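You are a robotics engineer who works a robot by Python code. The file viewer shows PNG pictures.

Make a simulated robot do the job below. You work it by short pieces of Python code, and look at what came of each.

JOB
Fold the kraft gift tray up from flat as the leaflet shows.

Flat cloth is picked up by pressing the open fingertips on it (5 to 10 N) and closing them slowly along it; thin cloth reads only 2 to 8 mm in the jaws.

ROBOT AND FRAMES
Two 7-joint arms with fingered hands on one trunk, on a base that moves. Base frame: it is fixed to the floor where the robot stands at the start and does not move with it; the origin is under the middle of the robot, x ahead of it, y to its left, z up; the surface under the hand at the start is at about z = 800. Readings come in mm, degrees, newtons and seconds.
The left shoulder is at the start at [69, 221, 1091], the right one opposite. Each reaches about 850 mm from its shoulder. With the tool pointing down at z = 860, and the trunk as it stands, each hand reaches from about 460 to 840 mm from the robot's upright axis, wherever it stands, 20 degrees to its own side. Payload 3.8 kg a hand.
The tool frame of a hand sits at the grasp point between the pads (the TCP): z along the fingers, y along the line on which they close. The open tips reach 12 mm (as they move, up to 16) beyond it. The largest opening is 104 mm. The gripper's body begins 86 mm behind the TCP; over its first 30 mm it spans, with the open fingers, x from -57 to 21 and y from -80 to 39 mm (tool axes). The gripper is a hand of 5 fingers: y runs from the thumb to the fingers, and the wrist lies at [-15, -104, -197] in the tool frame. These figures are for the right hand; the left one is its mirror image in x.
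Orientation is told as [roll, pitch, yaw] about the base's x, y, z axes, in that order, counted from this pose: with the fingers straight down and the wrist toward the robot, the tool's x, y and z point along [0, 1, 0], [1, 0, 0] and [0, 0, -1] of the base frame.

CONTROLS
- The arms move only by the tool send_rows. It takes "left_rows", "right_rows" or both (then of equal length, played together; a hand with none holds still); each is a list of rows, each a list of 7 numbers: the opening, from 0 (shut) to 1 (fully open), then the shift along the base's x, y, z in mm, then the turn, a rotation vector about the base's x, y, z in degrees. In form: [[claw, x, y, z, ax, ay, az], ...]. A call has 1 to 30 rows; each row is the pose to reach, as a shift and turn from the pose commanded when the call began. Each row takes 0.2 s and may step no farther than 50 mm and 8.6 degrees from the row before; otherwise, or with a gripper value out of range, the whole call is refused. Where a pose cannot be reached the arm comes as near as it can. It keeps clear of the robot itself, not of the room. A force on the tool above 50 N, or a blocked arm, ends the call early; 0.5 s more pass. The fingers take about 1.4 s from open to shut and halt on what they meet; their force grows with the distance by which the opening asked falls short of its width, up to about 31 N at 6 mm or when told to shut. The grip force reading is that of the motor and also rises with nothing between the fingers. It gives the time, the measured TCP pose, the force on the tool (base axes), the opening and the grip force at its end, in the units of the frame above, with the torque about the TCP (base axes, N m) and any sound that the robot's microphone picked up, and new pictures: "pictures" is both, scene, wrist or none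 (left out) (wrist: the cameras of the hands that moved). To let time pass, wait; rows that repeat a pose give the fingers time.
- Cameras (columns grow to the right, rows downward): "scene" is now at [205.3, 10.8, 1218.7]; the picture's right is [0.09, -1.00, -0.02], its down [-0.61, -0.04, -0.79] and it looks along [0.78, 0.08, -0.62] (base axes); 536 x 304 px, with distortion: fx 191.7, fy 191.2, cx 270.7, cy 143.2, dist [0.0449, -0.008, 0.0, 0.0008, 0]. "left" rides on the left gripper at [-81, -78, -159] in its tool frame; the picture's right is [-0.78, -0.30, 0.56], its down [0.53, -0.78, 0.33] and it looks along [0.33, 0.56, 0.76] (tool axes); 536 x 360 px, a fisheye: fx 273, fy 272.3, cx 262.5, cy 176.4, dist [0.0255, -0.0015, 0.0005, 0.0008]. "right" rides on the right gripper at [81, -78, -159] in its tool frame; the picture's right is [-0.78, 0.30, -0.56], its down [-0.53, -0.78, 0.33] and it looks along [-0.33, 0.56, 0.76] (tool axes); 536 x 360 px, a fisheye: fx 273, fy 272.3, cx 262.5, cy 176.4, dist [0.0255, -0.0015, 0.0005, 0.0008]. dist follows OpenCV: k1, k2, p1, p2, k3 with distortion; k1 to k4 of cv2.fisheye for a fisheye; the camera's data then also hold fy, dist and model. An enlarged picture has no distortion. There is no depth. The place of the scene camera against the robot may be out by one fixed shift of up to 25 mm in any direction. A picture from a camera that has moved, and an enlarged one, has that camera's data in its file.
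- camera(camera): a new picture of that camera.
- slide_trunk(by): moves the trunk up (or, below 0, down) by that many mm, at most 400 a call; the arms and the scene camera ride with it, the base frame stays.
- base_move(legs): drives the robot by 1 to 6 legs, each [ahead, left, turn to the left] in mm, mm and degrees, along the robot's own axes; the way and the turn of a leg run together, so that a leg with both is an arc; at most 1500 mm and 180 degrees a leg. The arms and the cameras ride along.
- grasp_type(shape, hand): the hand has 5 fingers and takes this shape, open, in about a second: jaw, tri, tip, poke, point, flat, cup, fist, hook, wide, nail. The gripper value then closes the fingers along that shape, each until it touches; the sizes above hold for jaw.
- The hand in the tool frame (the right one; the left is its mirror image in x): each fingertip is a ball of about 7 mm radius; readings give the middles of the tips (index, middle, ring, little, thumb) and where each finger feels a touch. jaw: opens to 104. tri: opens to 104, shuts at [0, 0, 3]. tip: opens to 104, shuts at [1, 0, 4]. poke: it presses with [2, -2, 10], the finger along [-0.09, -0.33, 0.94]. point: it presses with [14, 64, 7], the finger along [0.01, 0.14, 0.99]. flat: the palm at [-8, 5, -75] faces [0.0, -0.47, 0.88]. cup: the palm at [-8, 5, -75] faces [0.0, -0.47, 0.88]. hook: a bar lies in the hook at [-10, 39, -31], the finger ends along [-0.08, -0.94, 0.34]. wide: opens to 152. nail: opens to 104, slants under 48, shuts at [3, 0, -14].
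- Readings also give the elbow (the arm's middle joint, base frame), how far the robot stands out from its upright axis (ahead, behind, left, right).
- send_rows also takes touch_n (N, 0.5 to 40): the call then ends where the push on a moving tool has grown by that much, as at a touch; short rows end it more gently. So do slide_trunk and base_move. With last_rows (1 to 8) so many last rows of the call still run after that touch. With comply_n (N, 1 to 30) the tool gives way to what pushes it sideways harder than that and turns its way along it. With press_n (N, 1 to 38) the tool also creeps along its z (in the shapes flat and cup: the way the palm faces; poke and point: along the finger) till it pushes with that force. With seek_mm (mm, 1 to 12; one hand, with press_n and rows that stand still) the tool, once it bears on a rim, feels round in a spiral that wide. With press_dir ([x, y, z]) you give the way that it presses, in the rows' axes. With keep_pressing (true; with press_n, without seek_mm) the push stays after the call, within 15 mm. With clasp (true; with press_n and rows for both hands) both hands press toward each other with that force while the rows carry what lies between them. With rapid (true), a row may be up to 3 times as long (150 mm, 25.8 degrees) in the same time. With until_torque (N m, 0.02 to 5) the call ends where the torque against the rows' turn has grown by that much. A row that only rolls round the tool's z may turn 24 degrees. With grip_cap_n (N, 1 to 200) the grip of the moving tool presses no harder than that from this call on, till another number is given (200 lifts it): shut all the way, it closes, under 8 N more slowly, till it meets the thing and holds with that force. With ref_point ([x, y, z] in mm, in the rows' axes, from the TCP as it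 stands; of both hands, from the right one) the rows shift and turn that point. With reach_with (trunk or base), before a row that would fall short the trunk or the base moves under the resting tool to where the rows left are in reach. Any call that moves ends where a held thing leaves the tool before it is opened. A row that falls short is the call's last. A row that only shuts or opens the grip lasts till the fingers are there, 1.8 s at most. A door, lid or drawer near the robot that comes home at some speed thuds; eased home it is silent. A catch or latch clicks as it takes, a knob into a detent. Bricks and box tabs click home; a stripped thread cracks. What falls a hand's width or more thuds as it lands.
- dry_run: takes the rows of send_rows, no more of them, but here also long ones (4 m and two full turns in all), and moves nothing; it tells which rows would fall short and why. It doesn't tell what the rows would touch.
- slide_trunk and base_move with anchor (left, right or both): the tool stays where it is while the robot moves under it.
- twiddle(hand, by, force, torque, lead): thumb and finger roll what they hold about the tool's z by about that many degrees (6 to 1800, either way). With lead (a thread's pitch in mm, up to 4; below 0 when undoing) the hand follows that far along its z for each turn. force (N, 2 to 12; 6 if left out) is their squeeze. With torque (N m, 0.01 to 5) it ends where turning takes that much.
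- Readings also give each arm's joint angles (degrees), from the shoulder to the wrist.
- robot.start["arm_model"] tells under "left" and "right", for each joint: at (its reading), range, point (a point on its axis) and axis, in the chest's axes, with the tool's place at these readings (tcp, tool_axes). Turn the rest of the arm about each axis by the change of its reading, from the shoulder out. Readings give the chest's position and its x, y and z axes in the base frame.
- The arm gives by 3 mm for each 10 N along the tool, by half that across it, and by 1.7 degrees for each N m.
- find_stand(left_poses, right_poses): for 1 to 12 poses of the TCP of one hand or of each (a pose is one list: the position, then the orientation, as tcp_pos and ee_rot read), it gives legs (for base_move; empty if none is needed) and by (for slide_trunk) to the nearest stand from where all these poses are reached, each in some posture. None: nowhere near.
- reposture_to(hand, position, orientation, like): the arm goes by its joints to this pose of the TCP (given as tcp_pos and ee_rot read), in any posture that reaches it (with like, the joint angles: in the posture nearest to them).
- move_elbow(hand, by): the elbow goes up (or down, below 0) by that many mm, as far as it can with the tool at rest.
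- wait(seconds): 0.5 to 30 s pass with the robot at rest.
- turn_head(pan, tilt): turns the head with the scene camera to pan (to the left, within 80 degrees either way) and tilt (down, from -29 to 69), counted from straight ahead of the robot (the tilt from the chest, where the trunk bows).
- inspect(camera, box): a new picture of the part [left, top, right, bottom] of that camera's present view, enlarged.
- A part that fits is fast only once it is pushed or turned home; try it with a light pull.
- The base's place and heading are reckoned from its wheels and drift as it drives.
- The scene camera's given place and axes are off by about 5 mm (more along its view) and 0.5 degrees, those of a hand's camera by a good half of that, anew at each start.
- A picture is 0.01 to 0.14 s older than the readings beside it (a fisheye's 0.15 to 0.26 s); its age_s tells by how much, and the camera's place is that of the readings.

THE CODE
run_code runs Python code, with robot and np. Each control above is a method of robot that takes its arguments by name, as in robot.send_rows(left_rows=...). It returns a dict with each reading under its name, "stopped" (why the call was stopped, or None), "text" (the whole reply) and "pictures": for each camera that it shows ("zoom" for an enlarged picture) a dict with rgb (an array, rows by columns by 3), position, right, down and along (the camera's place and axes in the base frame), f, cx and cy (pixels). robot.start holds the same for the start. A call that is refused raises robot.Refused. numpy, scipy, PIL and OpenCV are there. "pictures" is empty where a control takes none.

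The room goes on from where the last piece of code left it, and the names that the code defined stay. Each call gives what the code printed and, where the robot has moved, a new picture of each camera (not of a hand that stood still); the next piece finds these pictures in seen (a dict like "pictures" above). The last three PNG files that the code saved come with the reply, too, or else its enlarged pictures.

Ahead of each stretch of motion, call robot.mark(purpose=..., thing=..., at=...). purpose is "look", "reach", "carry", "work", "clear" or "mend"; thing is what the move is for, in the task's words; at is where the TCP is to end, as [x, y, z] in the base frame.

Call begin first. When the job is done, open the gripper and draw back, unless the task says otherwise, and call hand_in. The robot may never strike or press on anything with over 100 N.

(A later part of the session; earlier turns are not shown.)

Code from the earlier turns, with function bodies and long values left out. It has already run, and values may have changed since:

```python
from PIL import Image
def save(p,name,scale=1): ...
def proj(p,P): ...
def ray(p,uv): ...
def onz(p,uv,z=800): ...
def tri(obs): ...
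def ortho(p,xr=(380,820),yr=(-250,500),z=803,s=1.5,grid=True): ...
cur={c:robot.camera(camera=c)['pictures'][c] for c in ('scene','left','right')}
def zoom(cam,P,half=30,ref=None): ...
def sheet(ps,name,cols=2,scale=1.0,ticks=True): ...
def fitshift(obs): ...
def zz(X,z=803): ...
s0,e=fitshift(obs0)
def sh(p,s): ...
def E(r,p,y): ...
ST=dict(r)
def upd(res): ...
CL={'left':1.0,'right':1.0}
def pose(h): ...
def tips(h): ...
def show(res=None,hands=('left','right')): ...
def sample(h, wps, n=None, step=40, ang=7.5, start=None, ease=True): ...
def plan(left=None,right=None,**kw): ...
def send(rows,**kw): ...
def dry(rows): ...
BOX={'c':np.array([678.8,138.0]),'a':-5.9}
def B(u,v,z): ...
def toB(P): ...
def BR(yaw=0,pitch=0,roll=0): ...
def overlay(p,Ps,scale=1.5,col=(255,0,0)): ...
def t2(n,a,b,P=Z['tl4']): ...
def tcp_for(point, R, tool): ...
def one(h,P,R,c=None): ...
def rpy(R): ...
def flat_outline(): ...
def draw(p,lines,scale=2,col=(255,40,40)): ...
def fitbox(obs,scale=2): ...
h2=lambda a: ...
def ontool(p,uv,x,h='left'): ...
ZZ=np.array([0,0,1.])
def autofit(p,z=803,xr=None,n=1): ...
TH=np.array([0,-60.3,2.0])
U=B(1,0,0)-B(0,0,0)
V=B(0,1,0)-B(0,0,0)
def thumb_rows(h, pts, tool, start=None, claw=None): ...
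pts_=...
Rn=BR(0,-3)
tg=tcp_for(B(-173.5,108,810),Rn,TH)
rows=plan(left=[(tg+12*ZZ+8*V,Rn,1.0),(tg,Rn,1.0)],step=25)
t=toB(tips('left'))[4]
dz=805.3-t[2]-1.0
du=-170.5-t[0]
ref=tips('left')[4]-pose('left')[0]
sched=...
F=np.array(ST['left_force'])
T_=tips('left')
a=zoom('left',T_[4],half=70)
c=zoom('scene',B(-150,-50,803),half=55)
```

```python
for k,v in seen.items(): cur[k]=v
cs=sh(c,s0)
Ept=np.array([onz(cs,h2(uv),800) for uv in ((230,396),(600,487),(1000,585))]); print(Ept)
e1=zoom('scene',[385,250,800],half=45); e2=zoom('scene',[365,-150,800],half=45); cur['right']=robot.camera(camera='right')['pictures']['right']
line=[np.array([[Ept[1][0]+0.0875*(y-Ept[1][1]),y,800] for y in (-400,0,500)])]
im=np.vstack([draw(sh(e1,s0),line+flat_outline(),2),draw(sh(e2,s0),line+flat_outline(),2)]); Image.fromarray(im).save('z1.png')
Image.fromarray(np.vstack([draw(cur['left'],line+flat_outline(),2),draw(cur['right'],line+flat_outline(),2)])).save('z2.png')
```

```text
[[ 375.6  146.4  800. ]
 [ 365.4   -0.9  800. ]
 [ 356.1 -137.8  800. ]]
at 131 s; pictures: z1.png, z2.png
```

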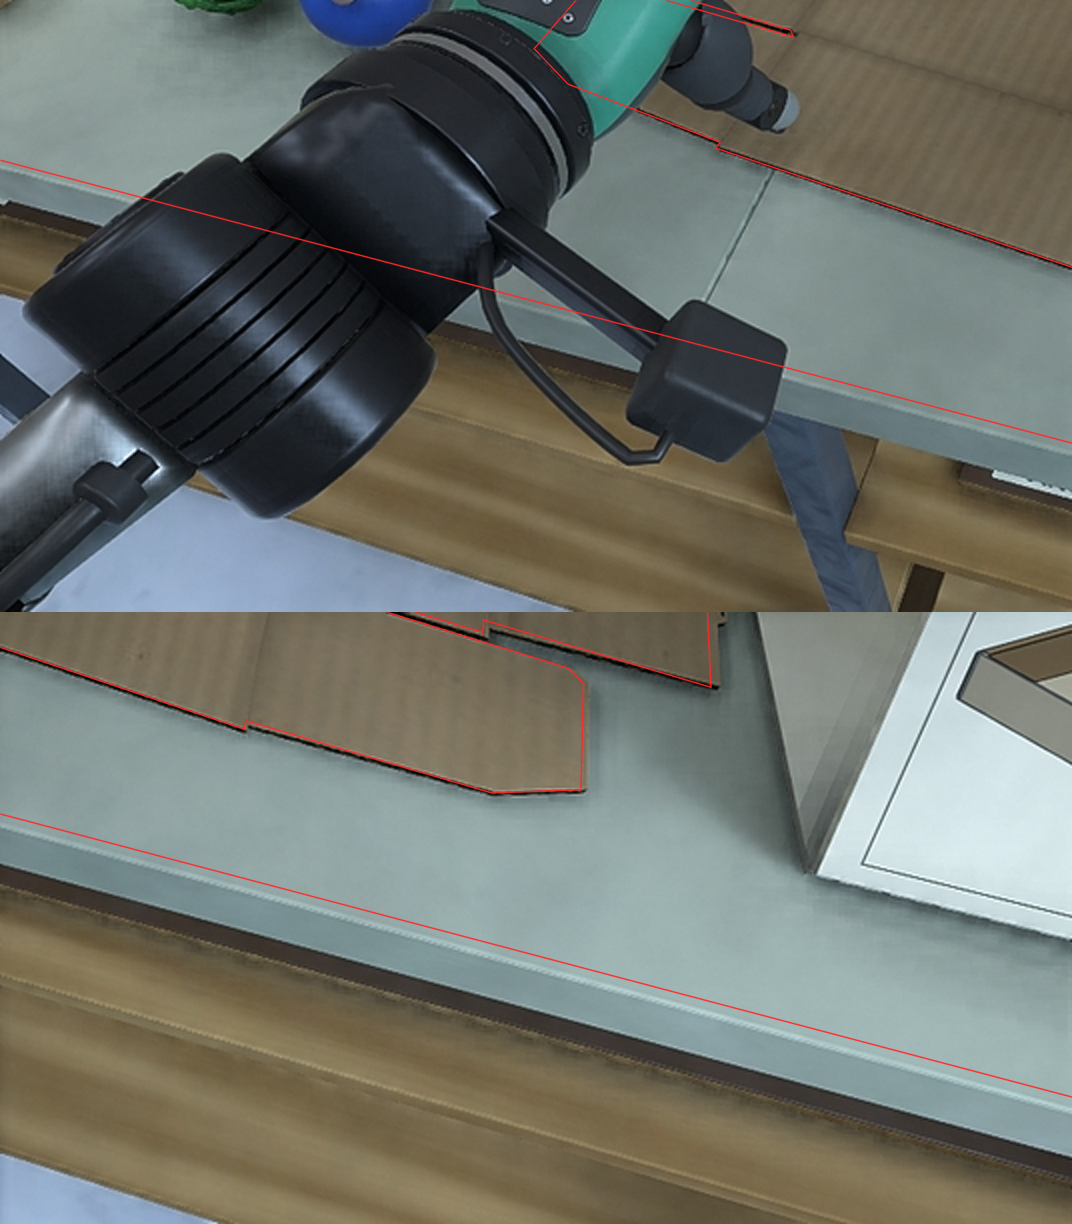

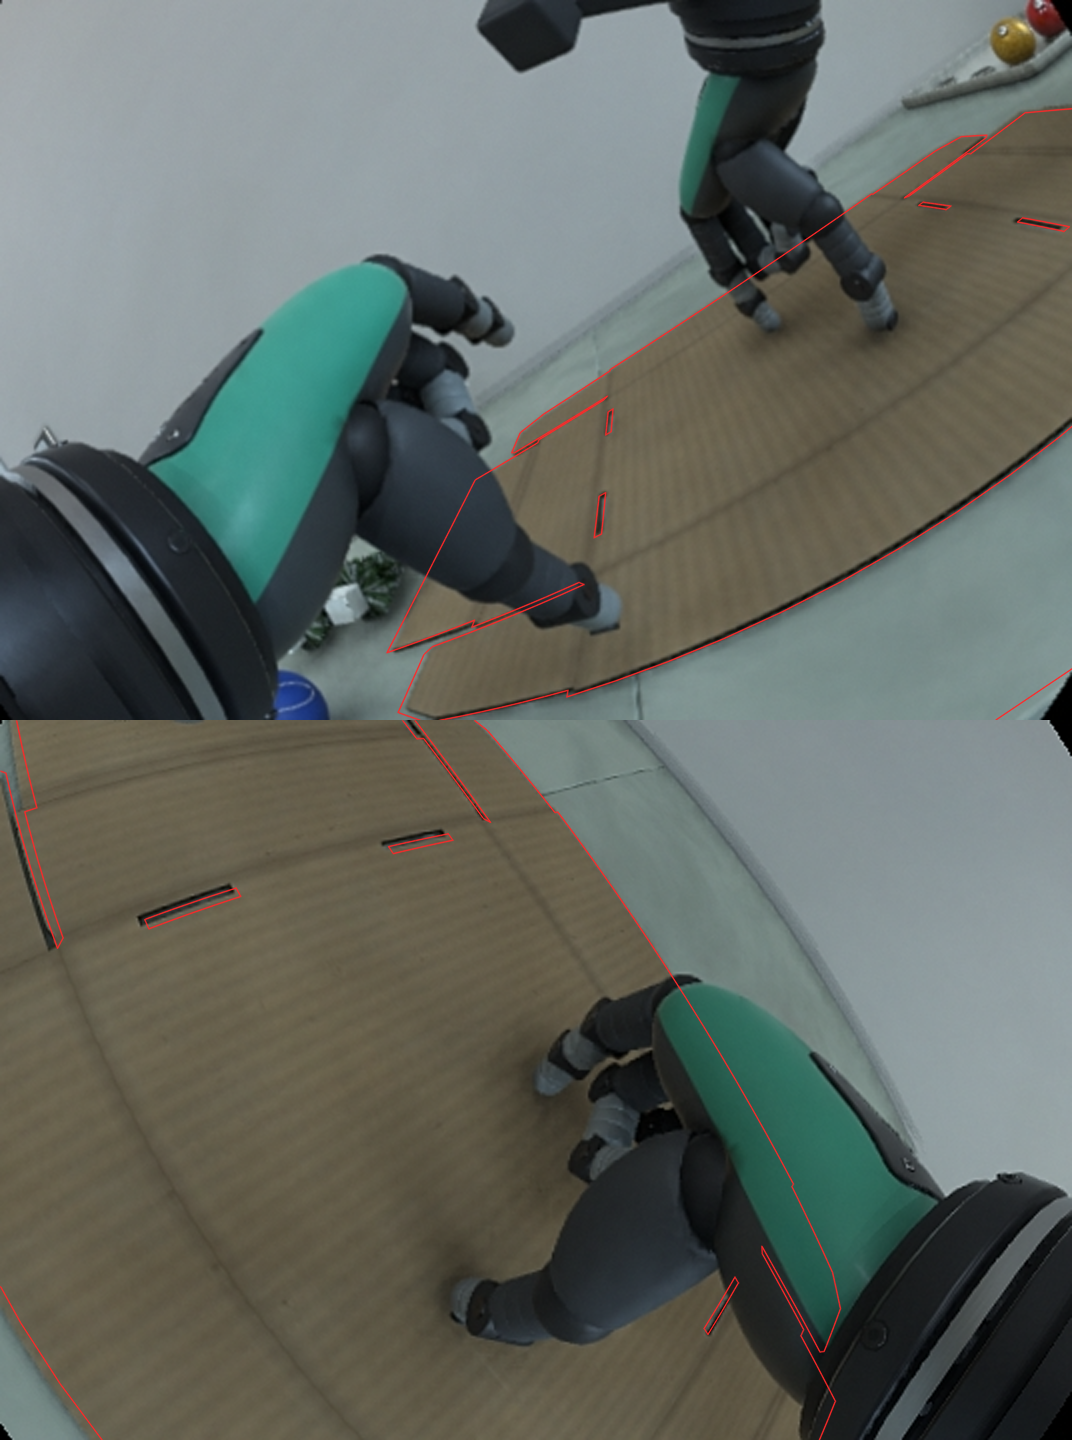

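```python
THR=np.array([0,-59.5,2.0])
pR,QR=pose('right'); stR=(pR+[0,2,-16],E(0.0,-0.2,16.6))
RL=BR(0,-4); RR=BR(24,-4)
tL=tcp_for(B(0,110,816),RL,TH); tR=tcp_for(B(-42,-75,817),RR,THR)
robot.mark(purpose='mend',thing='flat tray (draw it over the table edge)',at=tL.tolist())
pL,_=pose('left')
wL=[(tcp_for(B(-70,112,838),BR(0,-22),TH),BR(0,-22),1.0),(tL,RL,1.0)]
wR=[(pR+[0,0,10],BR(27,-1),0.74),(tR+6*ZZ,RR,1.0),(tR,RR,1.0)]
n=max(len(sample('left',wL)),len(sample('right',wR,start=stR,step=20)))
rows={'left_rows':sample('left',wL,n=n),'right_rows':sample('right',wR,n=n,start=stR,step=20)}
dry(rows); send(rows)
print(toB(tips('left'))[[0,4]],toB(tips('right'))[[0,4]])
```

```text
rows [7, 7] every row is in reach
left fingertips at the last pose, as now bent (base frame): [[732.0, 129.0, 826.0], [670.0, 149.0, 870.0], [669.0, 167.0, 878.0], [670.0, 178.0, 884.0], [617.0, 151.0, 819.0]]
right fingertips at the last pose, as now bent (base frame): [[643.0, -2.0, 819.0], [594.0, -22.0, 866.0], [594.0, -39.0, 875.0], [595.0, -51.0, 881.0], [556.0, -23.0, 814.0]]
stopped: None | t 134.4
   left joints allow a turn about the tool's z of: [80.0, -100.0]
   right joints allow a turn about the tool's z of: [120.0, -30.0]
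left [673.8, 140.3, 825.0] [0.1, -4.3, -11.0] F [-0.3, -0.4, -0.7] T [0.0, 0.02, -0.01] w 90.8 gf 0.0 elb [281.8, 327.8, 921.8] q [58.0, 24.5, -36.5, 84.4, 30.1, -71.5, 20.8]
right [599.2, -13.6, 819.2] [-0.1, -4.1, 13.0] F [0.4, 1.0, 0.5] T [-0.01, 0.01, -0.04] w 90.7 gf 0.1 elb [319.1, -336.9, 997.6] q [79.7, 29.0, -76.9, 96.4, -142.4, 69.2, -123.3]
[[116.  110.6 827.5]
 [ -0.6 109.9 819.5]] [[ 68.1 -30.8 821.4]
 [-38.8 -77.4 813.5]]
at 135 s; pictures: scene, right, left
```

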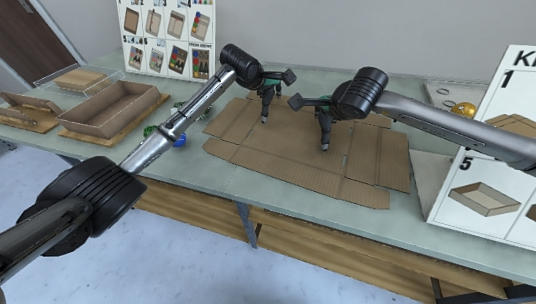

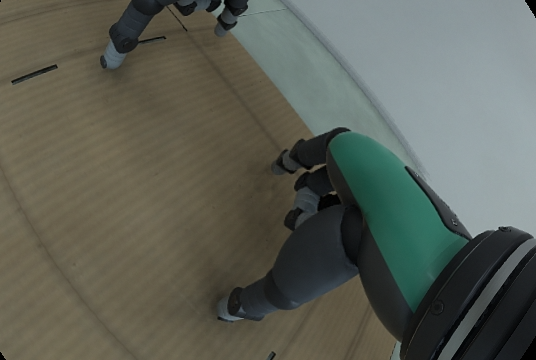

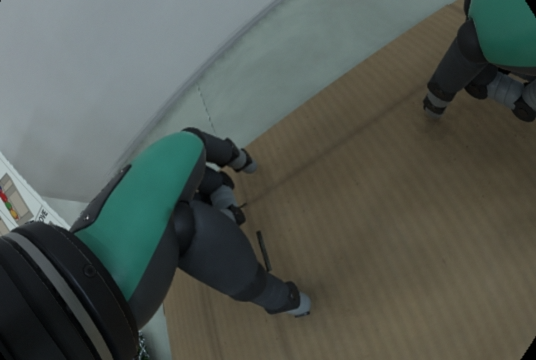

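```python
tl,tr=toB(tips('left'))[4],toB(tips('right'))[4]
c0,a0=BOX['c'].copy(),BOX['a']; c1,a1=np.array([563.5,54.0]),-4.8
def Bat(c,a,u,v):
    a=np.radians(a); return np.array([c[0]+u*np.cos(a)-v*np.sin(a),c[1]+u*np.sin(a)+v*np.cos(a),0])
rowsL=[[1,0,0,-6,0,0,0],[1,0,0,-10.5,0,0,0],[1,0,0,-11.5,0,0,0]]; rowsR=[[1,0,0,-2,0,0,0],[1,0,0,-4.5,0,0,0],[1,0,0,-5.5,0,0,0]]
robot.mark(purpose='reach',thing='tray floor',at=(pose('left')[0]-10*ZZ).tolist())
send({'left_rows':rowsL,'right_rows':rowsR})
rowsL=[];rowsR=[]
for t in (0,0,0.1,0.25,0.45,0.65,0.85,1,1):
    tv=min(1,t*1.8); cc=c0+np.array([(c1-c0)[0]*t,(c1-c0)[1]*tv]); aa=a0+(a1-a0)*t
    rowsL.append([1,*(Bat(cc,aa,*tl[:2])-Bat(c0,a0,*tl[:2])),0,0,(a1-a0)*t]); rowsR.append([1,*(Bat(cc,aa,*tr[:2])-Bat(c0,a0,*tr[:2])),0,0,(a1-a0)*t])
# the rows move the TCP: correct them so that the thumbs follow the blank
for rows_,h in ((rowsL,'left'),(rowsR,'right')):
    off=tips(h)[4]-pose(h)[0]
    for r_ in rows_: r_[1:4]=(np.array(r_[1:4])+off-E(0,0,r_[6]).apply(off)).tolist()
robot.mark(purpose='carry',thing='flat tray (square it to the table edge)',at=(pose('left')[0]+rowsL[-1][1:4]).tolist())
res=send({'left_rows':rowsL,'right_rows':rowsR},press_n=6,press_dir=[0,0,-1],keep_pressing=True,pictures='both')
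BOX.update(c=np.array([565.5,53.5]),a=-5.0); U=B(1,0,0)-B(0,0,0); V=B(0,1,0)-B(0,0,0)
Image.fromarray(draw(sh(cur['scene'],s0),flat_outline(),2)).save('z1.png')
Image.fromarray(np.vstack([draw(cur['left'],flat_outline(),2),draw(cur['right'],flat_outline(),2)])).save('z2.png')
```

```text
stopped: None | t 136.7
   left_touch: [-, -, -, -, [-1.8, -63.9, 6.8]]
   right_touch: [-, -, -, -, [0.3, -59.0, 7.8]]
   left joints allow a turn about the tool's z of: [80.0, -100.0]
   right joints allow a turn about the tool's z of: [120.0, -30.0]
left [674.9, 139.4, 813.8] [0.0, -3.8, -10.9] F [1.2, -0.4, 4.9] T [0.07, 0.34, 0.0] w 90.8 gf 0.1 elb [282.8, 326.5, 920.4] q [57.6, 24.1, -36.7, 83.1, 29.9, -70.6, 20.6]
right [597.5, -11.2, 814.8] [-0.1, -3.8, 12.8] F [1.4, 1.6, 2.7] T [-0.09, 0.18, -0.04] w 96.7 gf 0.0 elb [320.4, -337.4, 994.8] q [79.4, 28.7, -77.1, 95.9, -142.6, 68.9, -123.2]
stopped: None | t 139.2
   left_touch: [-, -, -, -, [-3.9, -59.1, 9.5]]
   right_touch: [-, -, -, -, [0.9, -62.2, 6.1]]
   left joints allow a turn about the tool's z of: [110.0, -130.0]
   right joints allow a turn about the tool's z of: [140.0, -30.0]
left [631.4, 156.6, 816.6] [0.1, -3.7, -4.6] F [1.4, -1.1, 4.2] T [0.01, 0.27, 0.05] w 86.6 gf 0.0 elb [255.1, 349.4, 903.1] q [50.8, 29.3, -34.7, 96.4, 25.7, -76.7, 29.9]
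right [572.8, 1.5, 813.0] [0.0, -3.8, 19.0] F [3.1, 1.9, 6.8] T [-0.1, 0.33, -0.02] w 93.1 gf 0.0 elb [318.3, -343.3, 991.5] q [78.8, 30.5, -78.0, 100.6, -141.3, 67.3, -125.9]
at 140 s; pictures: scene, right, left, z1.png, z2.png
```

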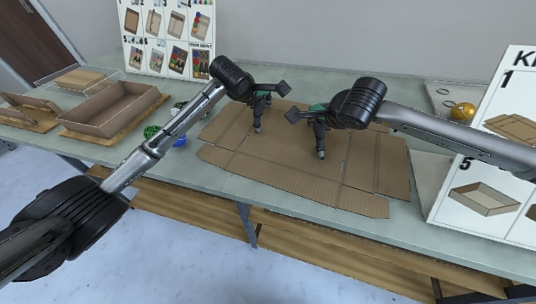

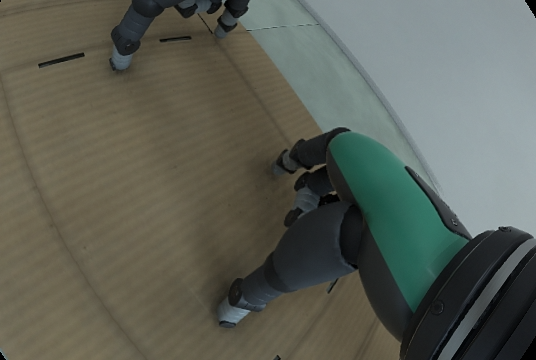

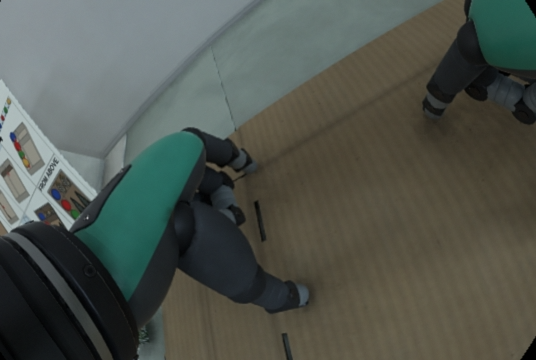

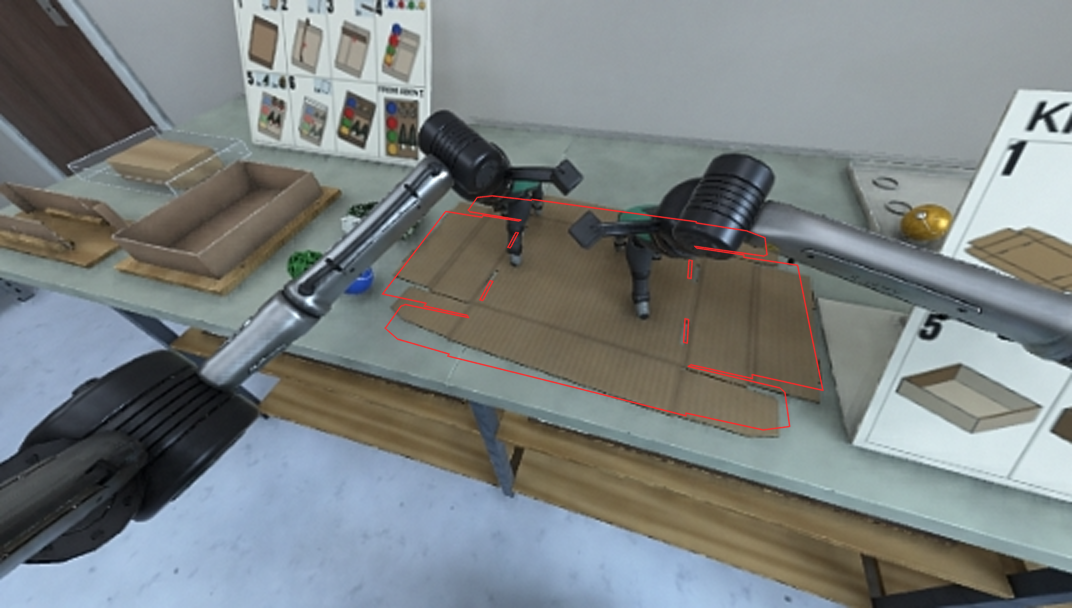

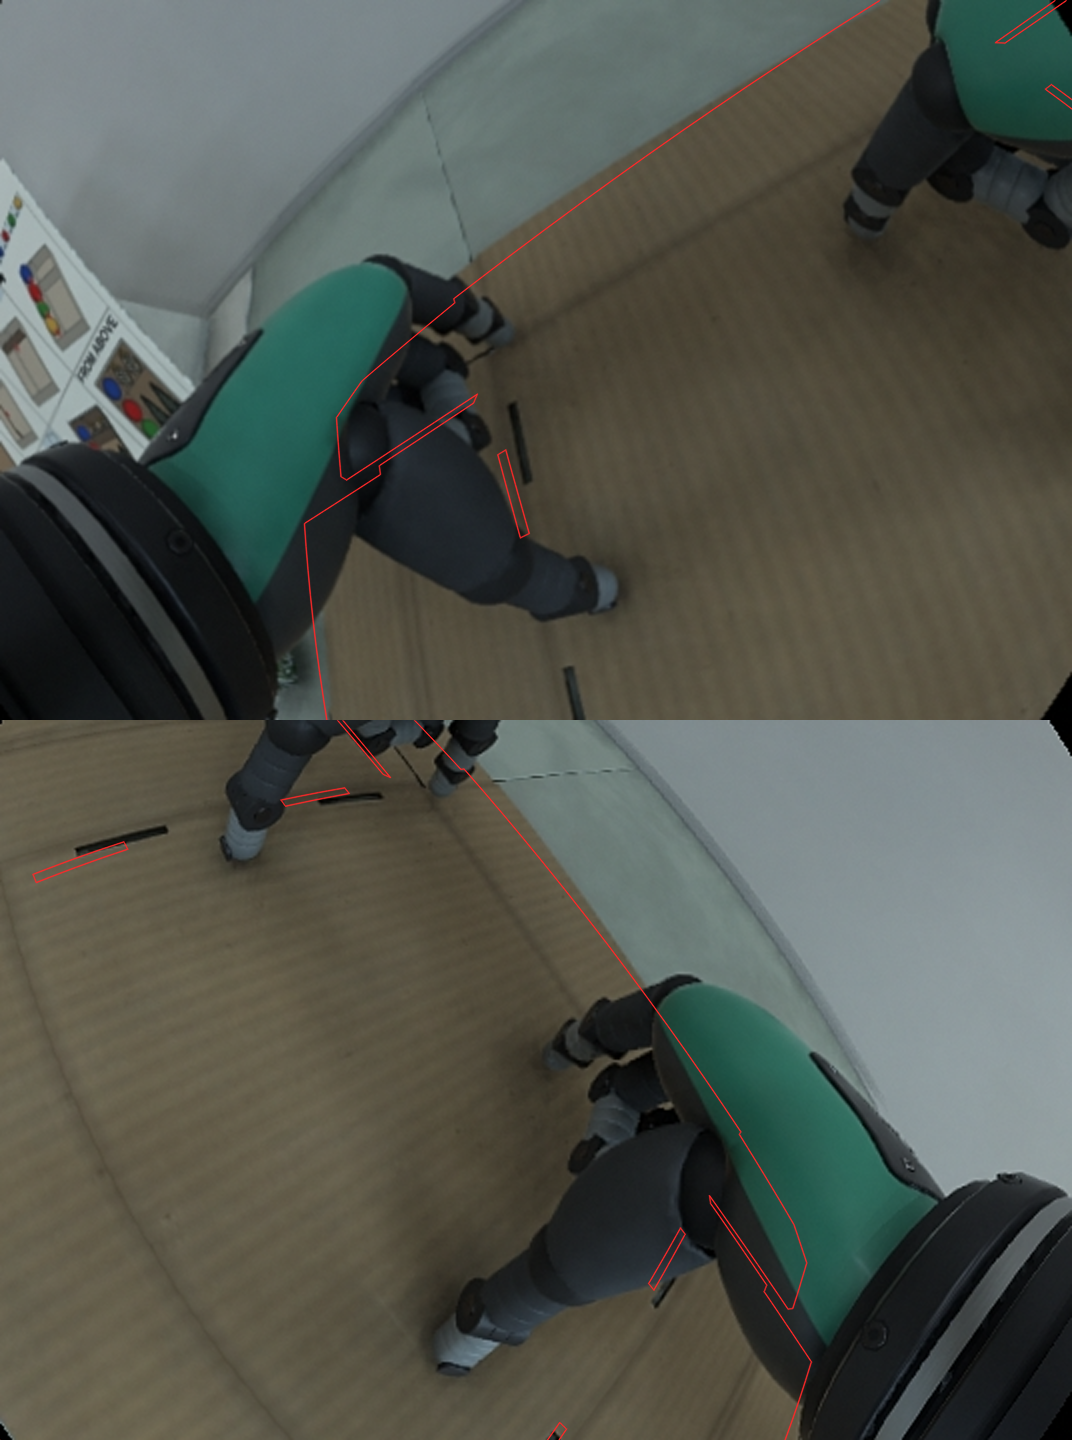

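```python
for k,v in seen.items(): cur[k]=v
print(ST['left_fingertips'],ST['right_fingertips'])
Rr=cur['right']; Ll=cur['left']
fitbox([(Rr,(77,855-720),(-73,129.5)),(Rr,(167,832-720),(-36.5,129.5)),(Rr,(382,797-720),(73,129.5)),(Rr,(425,786-720),(105,136)),(Ll,(517,402),(73,129.5)),(Ll,(531,481),(36.5,129.5)),(Ll,(573,666),(-36.5,129.5)),(Rr,(652,1299-720),(36.5,-129.5))])
e=zoom('scene',B(0,-260,803),half=45); Image.fromarray(draw(sh(e,s0),flat_outline(),2)).save('z1.png')
e=zoom('scene',B(-50,200,803),half=45); Image.fromarray(draw(sh(e,s0),flat_outline(),2)).save('z2.png')
```

```text
[[-0.4, 57.6, 1.8], [8.8, -4.2, -46.9], [25.0, -7.8, -55.1], [36.3, -8.7, -61.4], [-1.2, -53.8, 1.6]] [[0.0, 58.2, 2.0], [-9.2, -3.7, -47.0], [-25.0, -7.0, -56.2], [-36.8, -7.4, -62.7], [0.8, -61.2, 0.1]]
{'c': array([572.1,  50.7]), 'a': np.float64(-9.94775505373937)} [[0.4, -1.6], [0.5, -1.6], [1.0, -2.4], [0.2, -1.4], [1.5, 2.1], [-0.4, 1.3], [-3.1, 2.6], [0.0, 1.0]]
at 143 s; pictures: z1.png, z2.png
```

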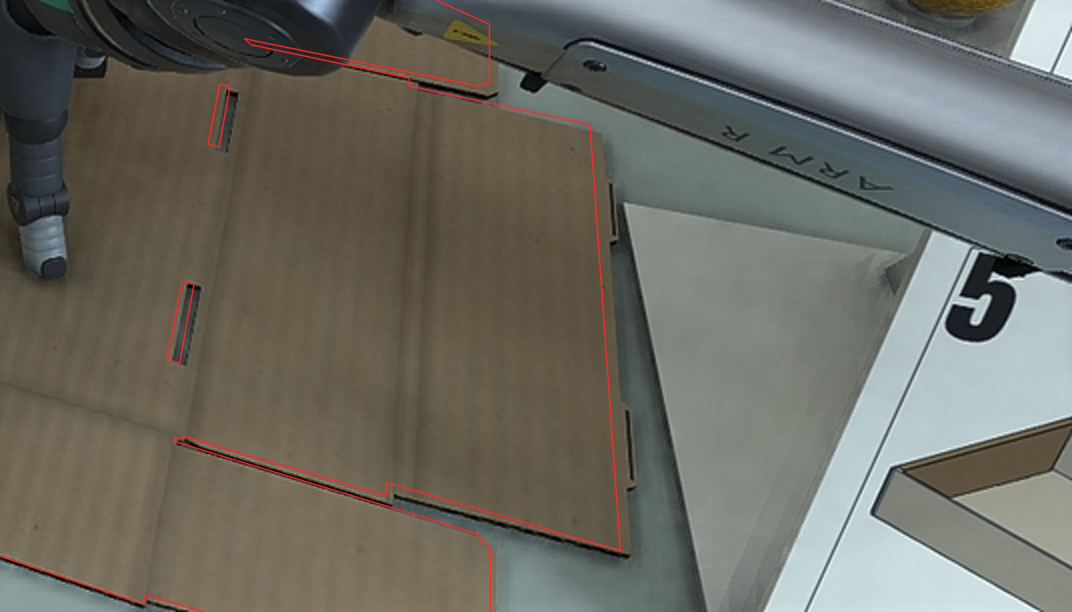

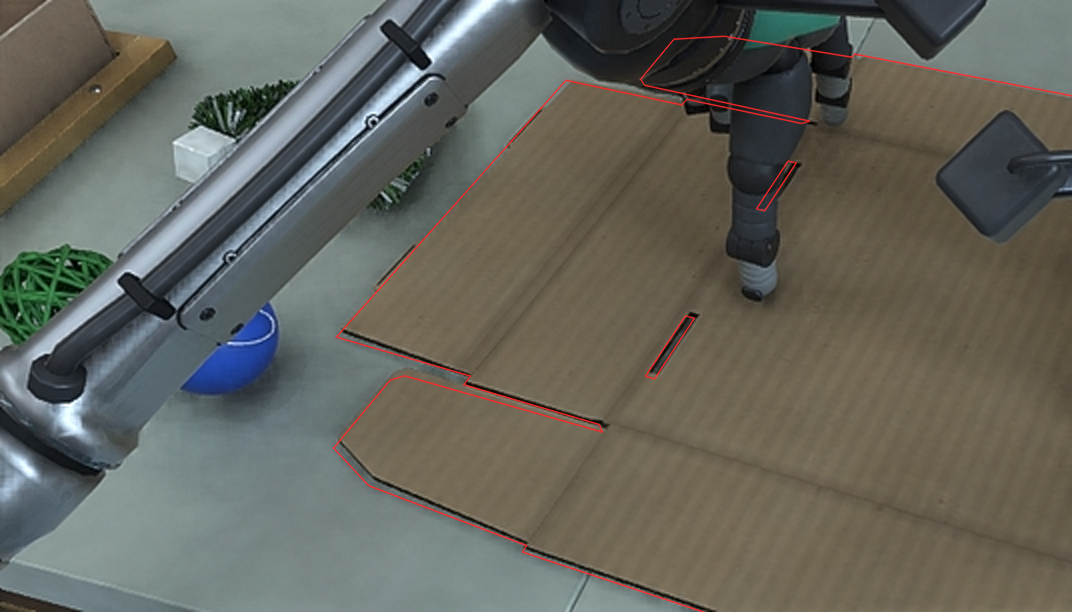

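```python
BOX.update(c=np.array([572.0,49.5]),a=-10.3); U=B(1,0,0)-B(0,0,0); V=B(0,1,0)-B(0,0,0)
IX=np.array([-0.4,57.8,1.9])
RL=BR(3,3.5)
tL=tcp_for(B(176,112,808),RL,IX)
pL,QL=pose('left'); stL=(pL+[-1,0,-2],QL)
robot.mark(purpose='mend',thing='flat tray (square it to the table edge)',at=tL.tolist())
rows={'left_rows':sample('left',[(pL+[6,0,10],BR(5,-2),1.0),(tL+12*ZZ-4*U,RL,1.0),(tL,RL,1.0)],start=stL,step=22)}
dry(rows); send(rows)
print(toB(tips('left'))[[0,4]],toB(tips('right'))[[0,4]])
cur['left']=robot.camera(camera='left')['pictures']['left']
a=zoom('left',tips('left')[0],half=45); Image.fromarray(draw(a,flat_outline(),2)).save('z1.png')
```

```text
rows [6] every row is in reach
left fingertips at the last pose, as now bent (base frame): [[767.0, 131.0, 807.0], [709.0, 146.0, 859.0], [709.0, 164.0, 867.0], [710.0, 175.0, 873.0], [657.0, 144.0, 813.0]]
stopped: None | t 145.6
   left_touch: [[-1.4, 57.4, 8.2], -, -, -, -]
   right_touch: [-, -, -, -, [0.3, -63.8, 3.7]]
   left joints allow a turn about the tool's z of: [50.0, -70.0]
left [709.1, 138.4, 812.1] [0.1, 3.2, -7.5] F [-0.2, 0.0, 1.6] T [0.0, -0.06, 0.0] w 96.7 gf 0.0 elb [321.1, 282.4, 950.3] q [67.5, 15.6, -37.3, 63.5, 30.1, -73.0, 17.3]
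right [572.0, 1.6, 810.7] [0.0, -3.5, 19.0] F [2.1, 1.6, 5.5] T [-0.12, 0.33, -0.01] w 94.6 gf 0.0 elb [318.3, -343.3, 991.5] q [78.8, 30.4, -78.1, 100.5, -141.3, 67.2, -125.8]
[[176.4 114.4 807.1]
 [ 60.  109.  814.4]] [[ 59.3 -18.6 812.3]
 [-46.9 -78.  807.7]]
at 147 s; pictures: scene, left, z1.png
```

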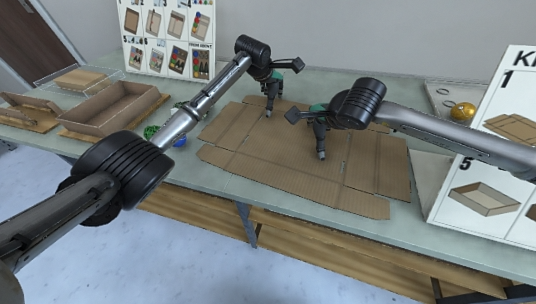

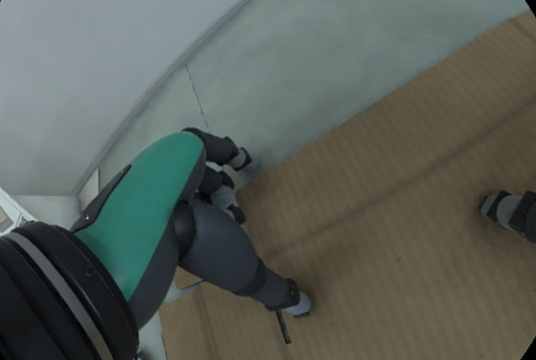

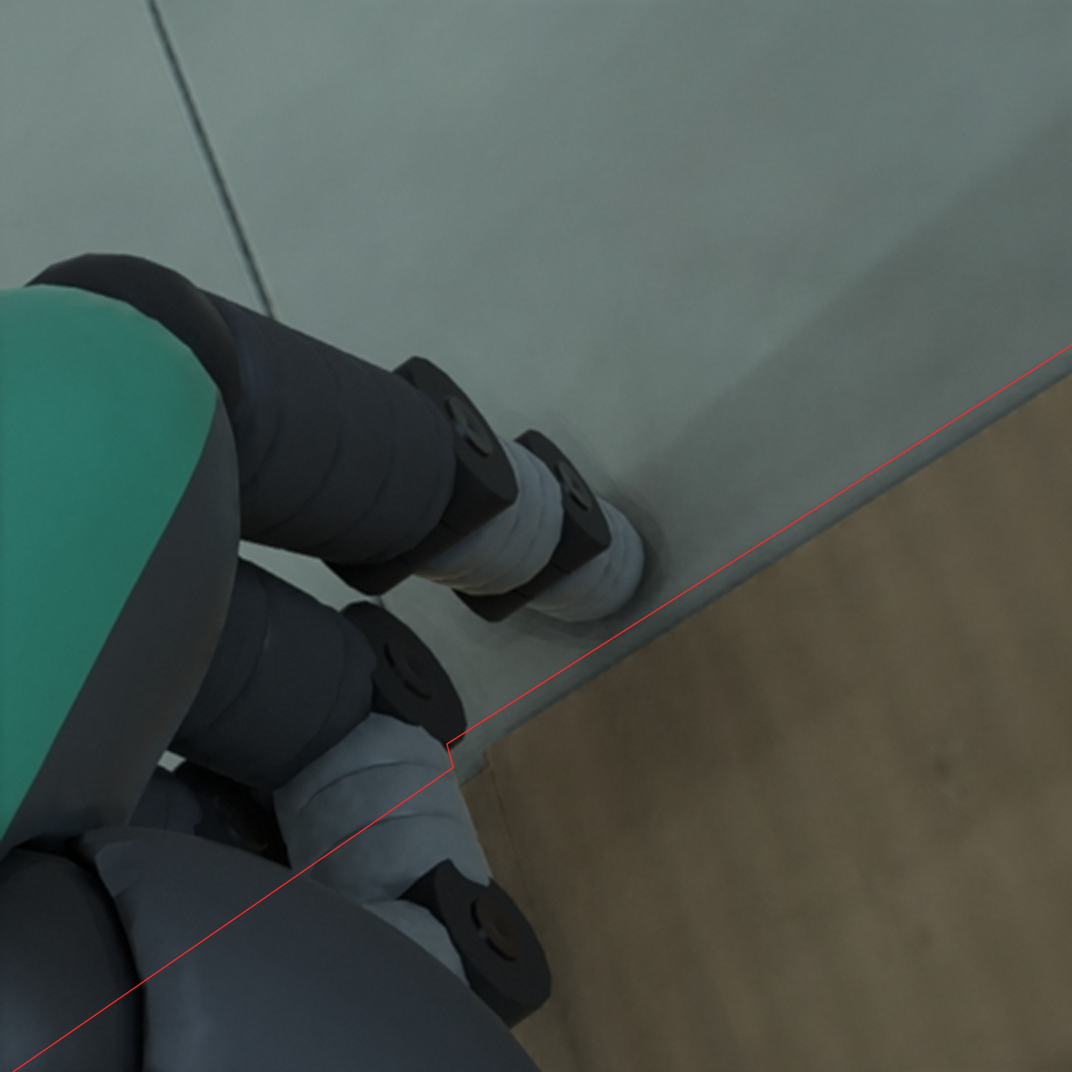

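```python
robot.mark(purpose='carry',thing='flat tray (square it to the table edge)',at=(pose('left')[0]-30*U+10*V).tolist())
res=send({'left_rows':[[1,*(-U*du+V*dv),0,0,0] for du,dv in ((4,0),(10,0),(16,3),(22,6),(27,9),(30,10),(30,10))]},pictures='both')
F=np.array(ST['left_force']); print(F@U,F@V,F[2])
BOX.update(c=np.array([565.5,55]),a=-5.0); U=B(1,0,0)-B(0,0,0); V=B(0,1,0)-B(0,0,0)
cur['right']=robot.camera(camera='right')['pictures']['right']
Image.fromarray(draw(sh(cur['scene'],s0),flat_outline(),2)).save('z1.png')
Image.fromarray(np.vstack([draw(cur['left'],flat_outline(),2),draw(cur['right'],flat_outline(),2)])).save('z2.png')
```

```text
stopped: None | t 149.9
   left_touch: [[-0.9, 50.2, 7.5], -, -, -, -]
   right_touch: [-, -, -, -, [-0.5, -69.0, 2.0]]
   left joints allow a turn about the tool's z of: [70.0, -80.0]
left [683.2, 153.4, 811.4] [0.2, 3.0, -7.3] F [3.1, 0.1, 2.8] T [-0.03, -0.17, 0.03] w 96.7 gf 0.0 elb [303.3, 308.8, 930.9] q [62.4, 20.6, -36.0, 74.4, 30.4, -76.2, 19.4]
right [571.3, -1.3, 808.2] [0.0, -3.5, 18.9] F [-0.2, 0.4, 4.9] T [-0.13, 0.35, -0.01] w 94.6 gf 0.0 elb [316.1, -346.7, 990.7] q [78.6, 30.5, -78.2, 100.6, -141.5, 67.1, -125.8]
3.0321633960823164 0.6526753706539473 2.8
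at 151 s; pictures: scene, left, z1.png, z2.png
```

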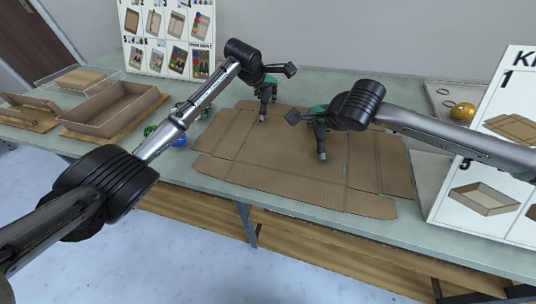

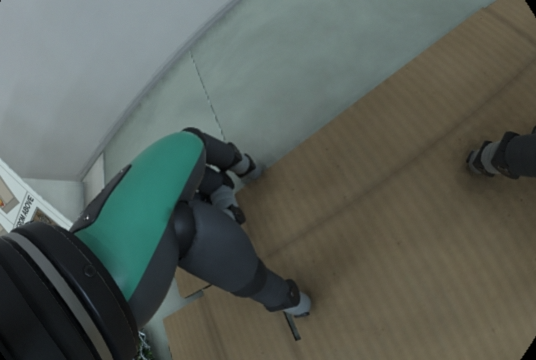

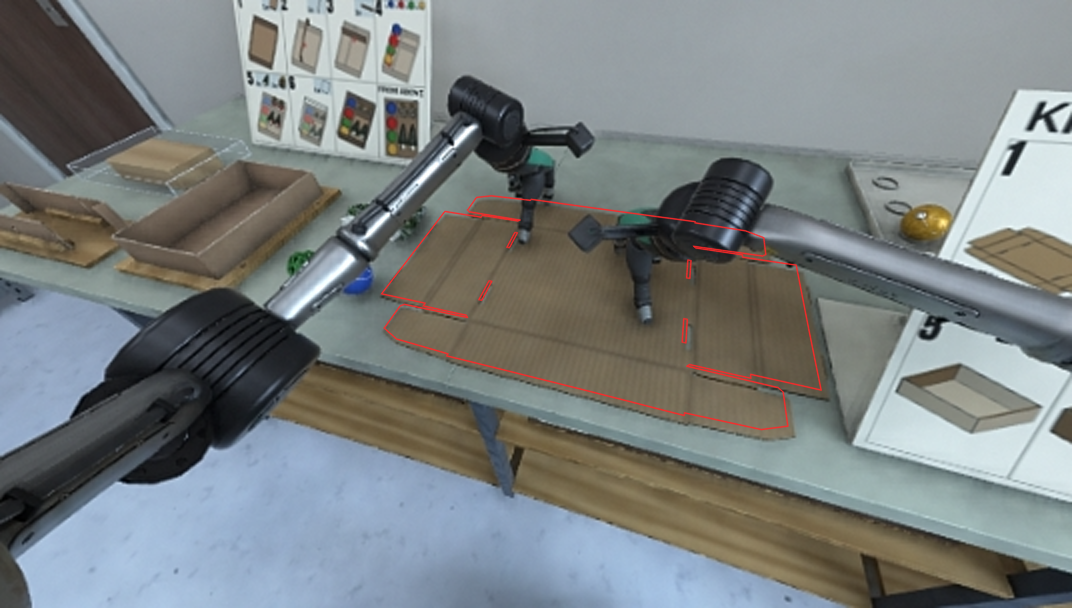

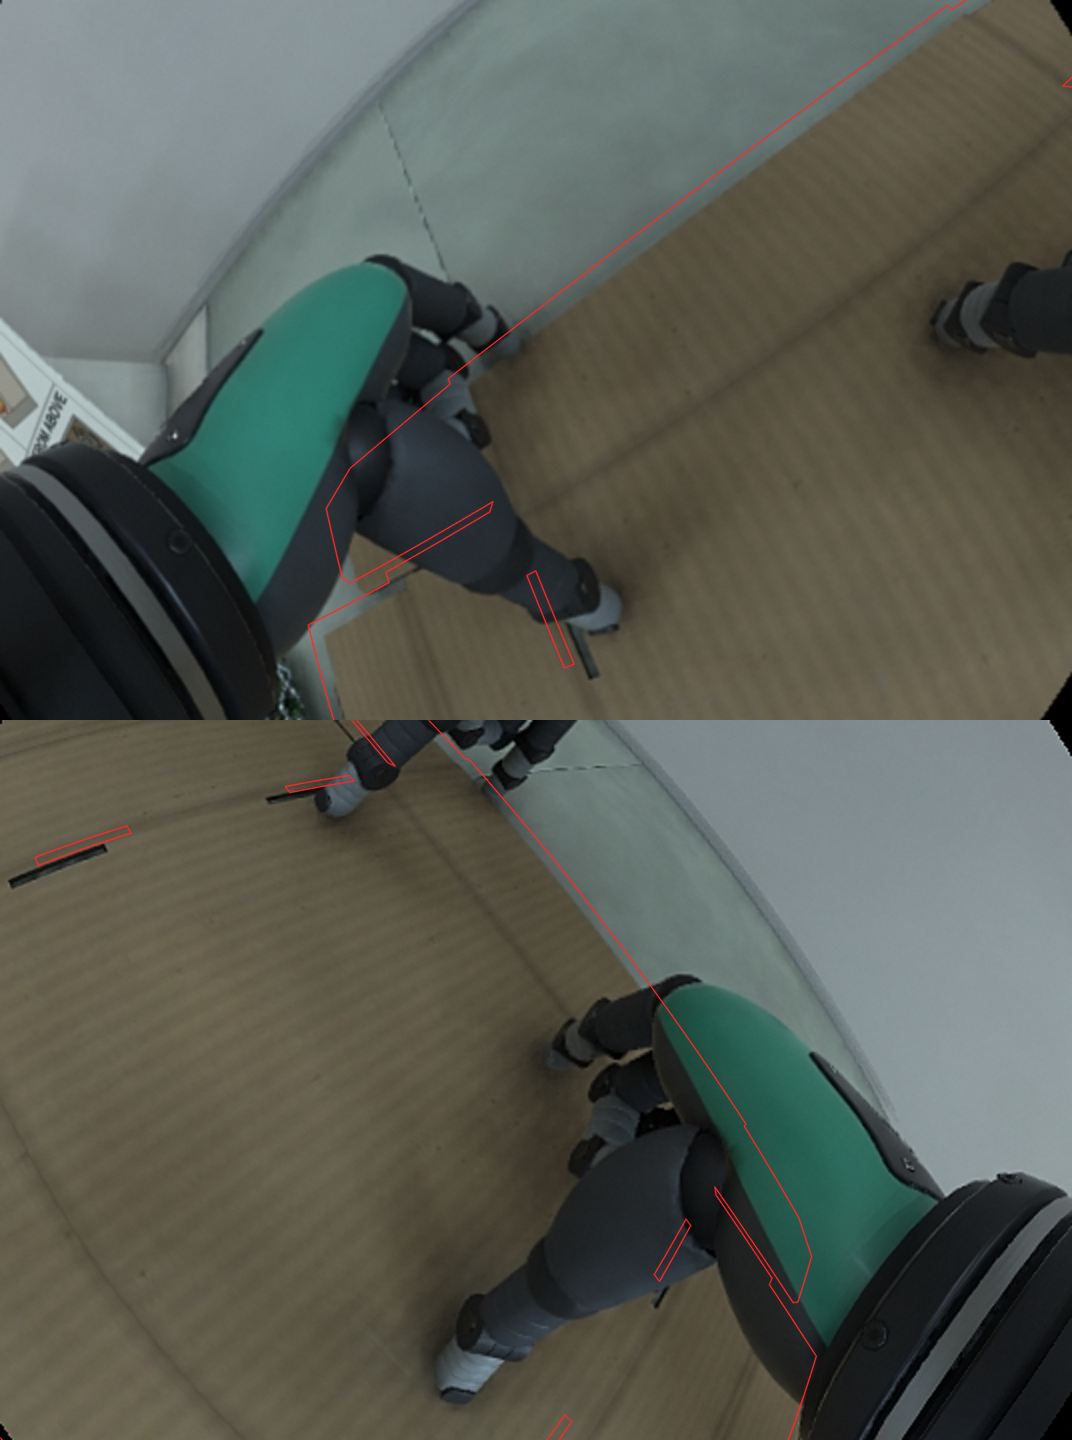

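```python
for k,v in seen.items(): cur[k]=v
Rr=cur['right']; Ll=cur['left']
fitbox([(Rr,(12,888-720),(-73,129.5)),(Rr,(108,851-720),(-36.5,129.5)),(Rr,(268,803-720),(36.5,129.5)),(Ll,(599,675),(36.5,129.5)),(Ll,(324,636),(97,269)),(Rr,(652,1299-720),(36.5,-129.5))])
U=B(1,0,0)-B(0,0,0); V=B(0,1,0)-B(0,0,0)
robot.mark(purpose='carry',thing='flat tray (draw it over the table edge)',at=(pose('left')[0]+[-120,15,0]).tolist())
res=upd(robot.base_move(legs=[[-120,15,0]])); show(res); print(ST['robot x, y, heading'])
BOX['c']=BOX['c']+np.array([-117,14])
for c_ in ('left','right'): cur[c_]=robot.camera(camera=c_)['pictures'][c_]
edge=[np.array([[361+0.0875*y,y,800] for y in (-400,0,500)])]
Image.fromarray(draw(sh(cur['scene'],s0),flat_outline()+edge,2)).save('z1.png')
Image.fromarray(np.vstack([draw(cur['left'],flat_outline(),2),draw(cur['right'],flat_outline(),2)])).save('z2.png')
```

```text
{'c': array([554.5,  49.7]), 'a': np.float64(-5.159215028942183)} [[1.2, -0.8], [0.8, -1.1], [2.7, -3.0], [-3.1, 1.0], [0.2, 4.4], [-1.8, -0.5]]
stopped: None | t 153.8
   left_touch: [[-4.9, 55.2, 9.8], -, -, -, -]
   right_touch: [-, -, -, -, [0.6, -70.7, 1.7]]
left [564.0, 165.4, 813.8] [0.0, 2.9, -7.4] F [-1.3, 0.8, 4.3] T [-0.03, -0.16, 0.0] w 90.0 gf 0.1 elb [179.6, 320.6, 932.8] q [62.1, 20.7, -35.9, 74.9, 30.5, -76.3, 19.6]
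right [453.0, 14.2, 809.4] [0.0, -3.5, 18.9] F [-0.8, -1.2, 4.7] T [-0.12, 0.36, 0.02] w 94.6 gf 0.0 elb [194.8, -328.3, 991.7] q [78.6, 30.5, -78.2, 100.5, -141.4, 67.0, -125.9]
[-115.5, 12.8, -0.0]
at 156 s; pictures: scene, right, left, z1.png, z2.png
```

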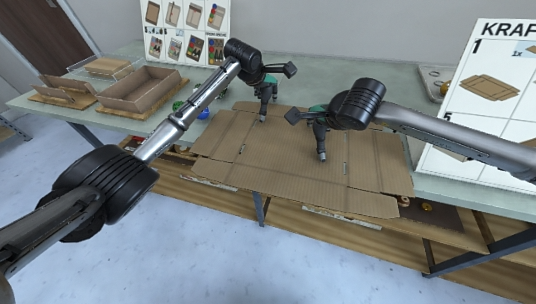

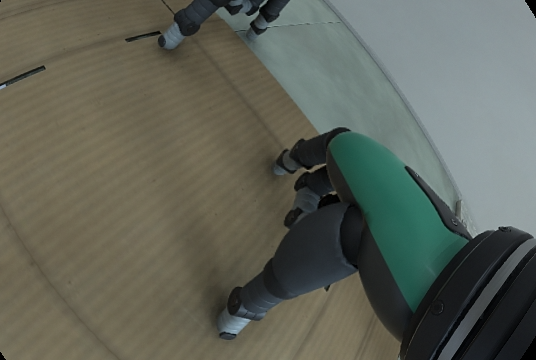

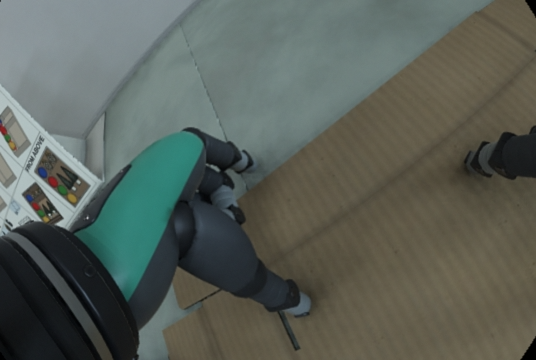

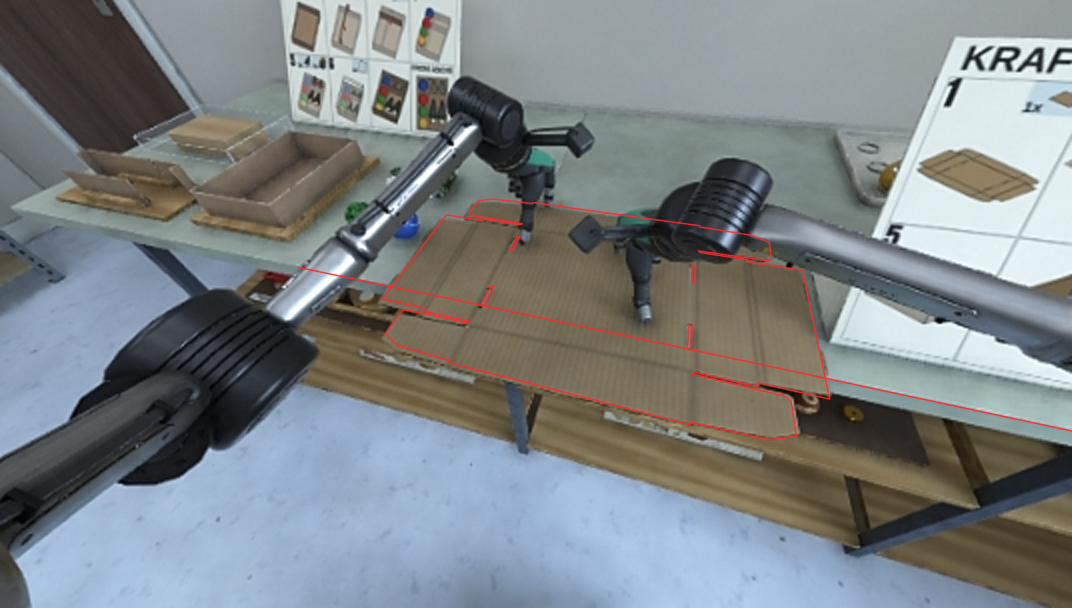

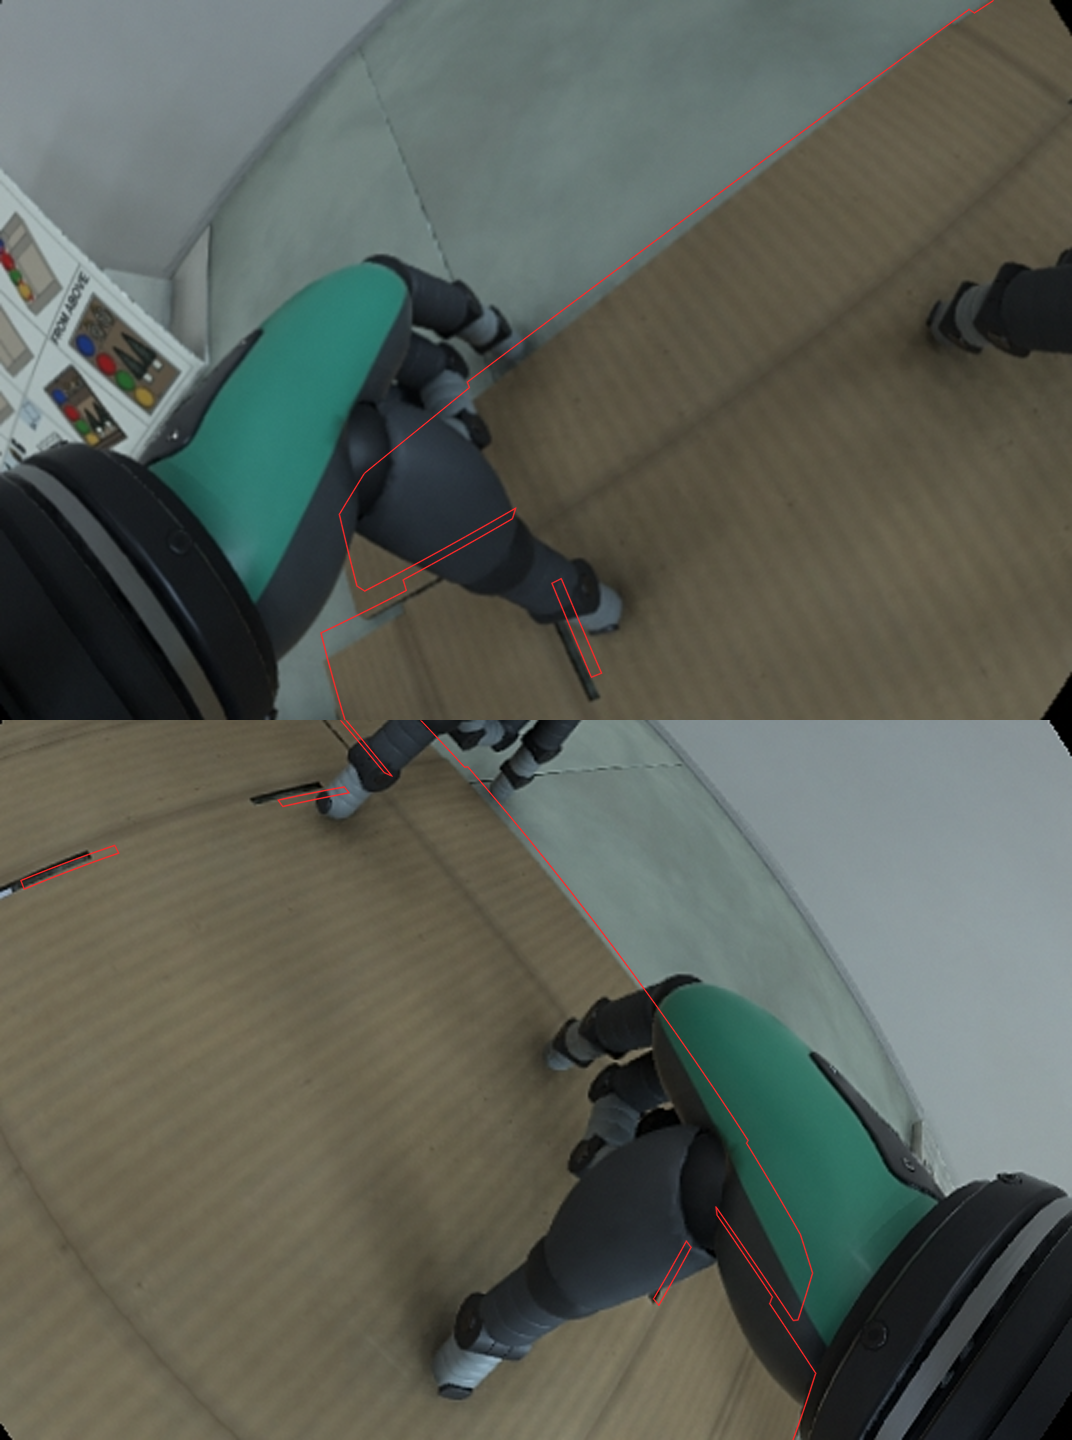

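```python
for k,v in seen.items(): cur[k]=v
e1=sh(zoom('scene',B(-100,190,803),half=45),s0); e2=sh(zoom('scene',B(-80,-200,803),half=55),s0)
Image.fromarray(draw(e1,flat_outline()+edge,2)).save('z1.png'); Image.fromarray(draw(e2,flat_outline()+edge,2)).save('z2.png')
```

```text
at 158 s; pictures: z1.png, z2.png
```

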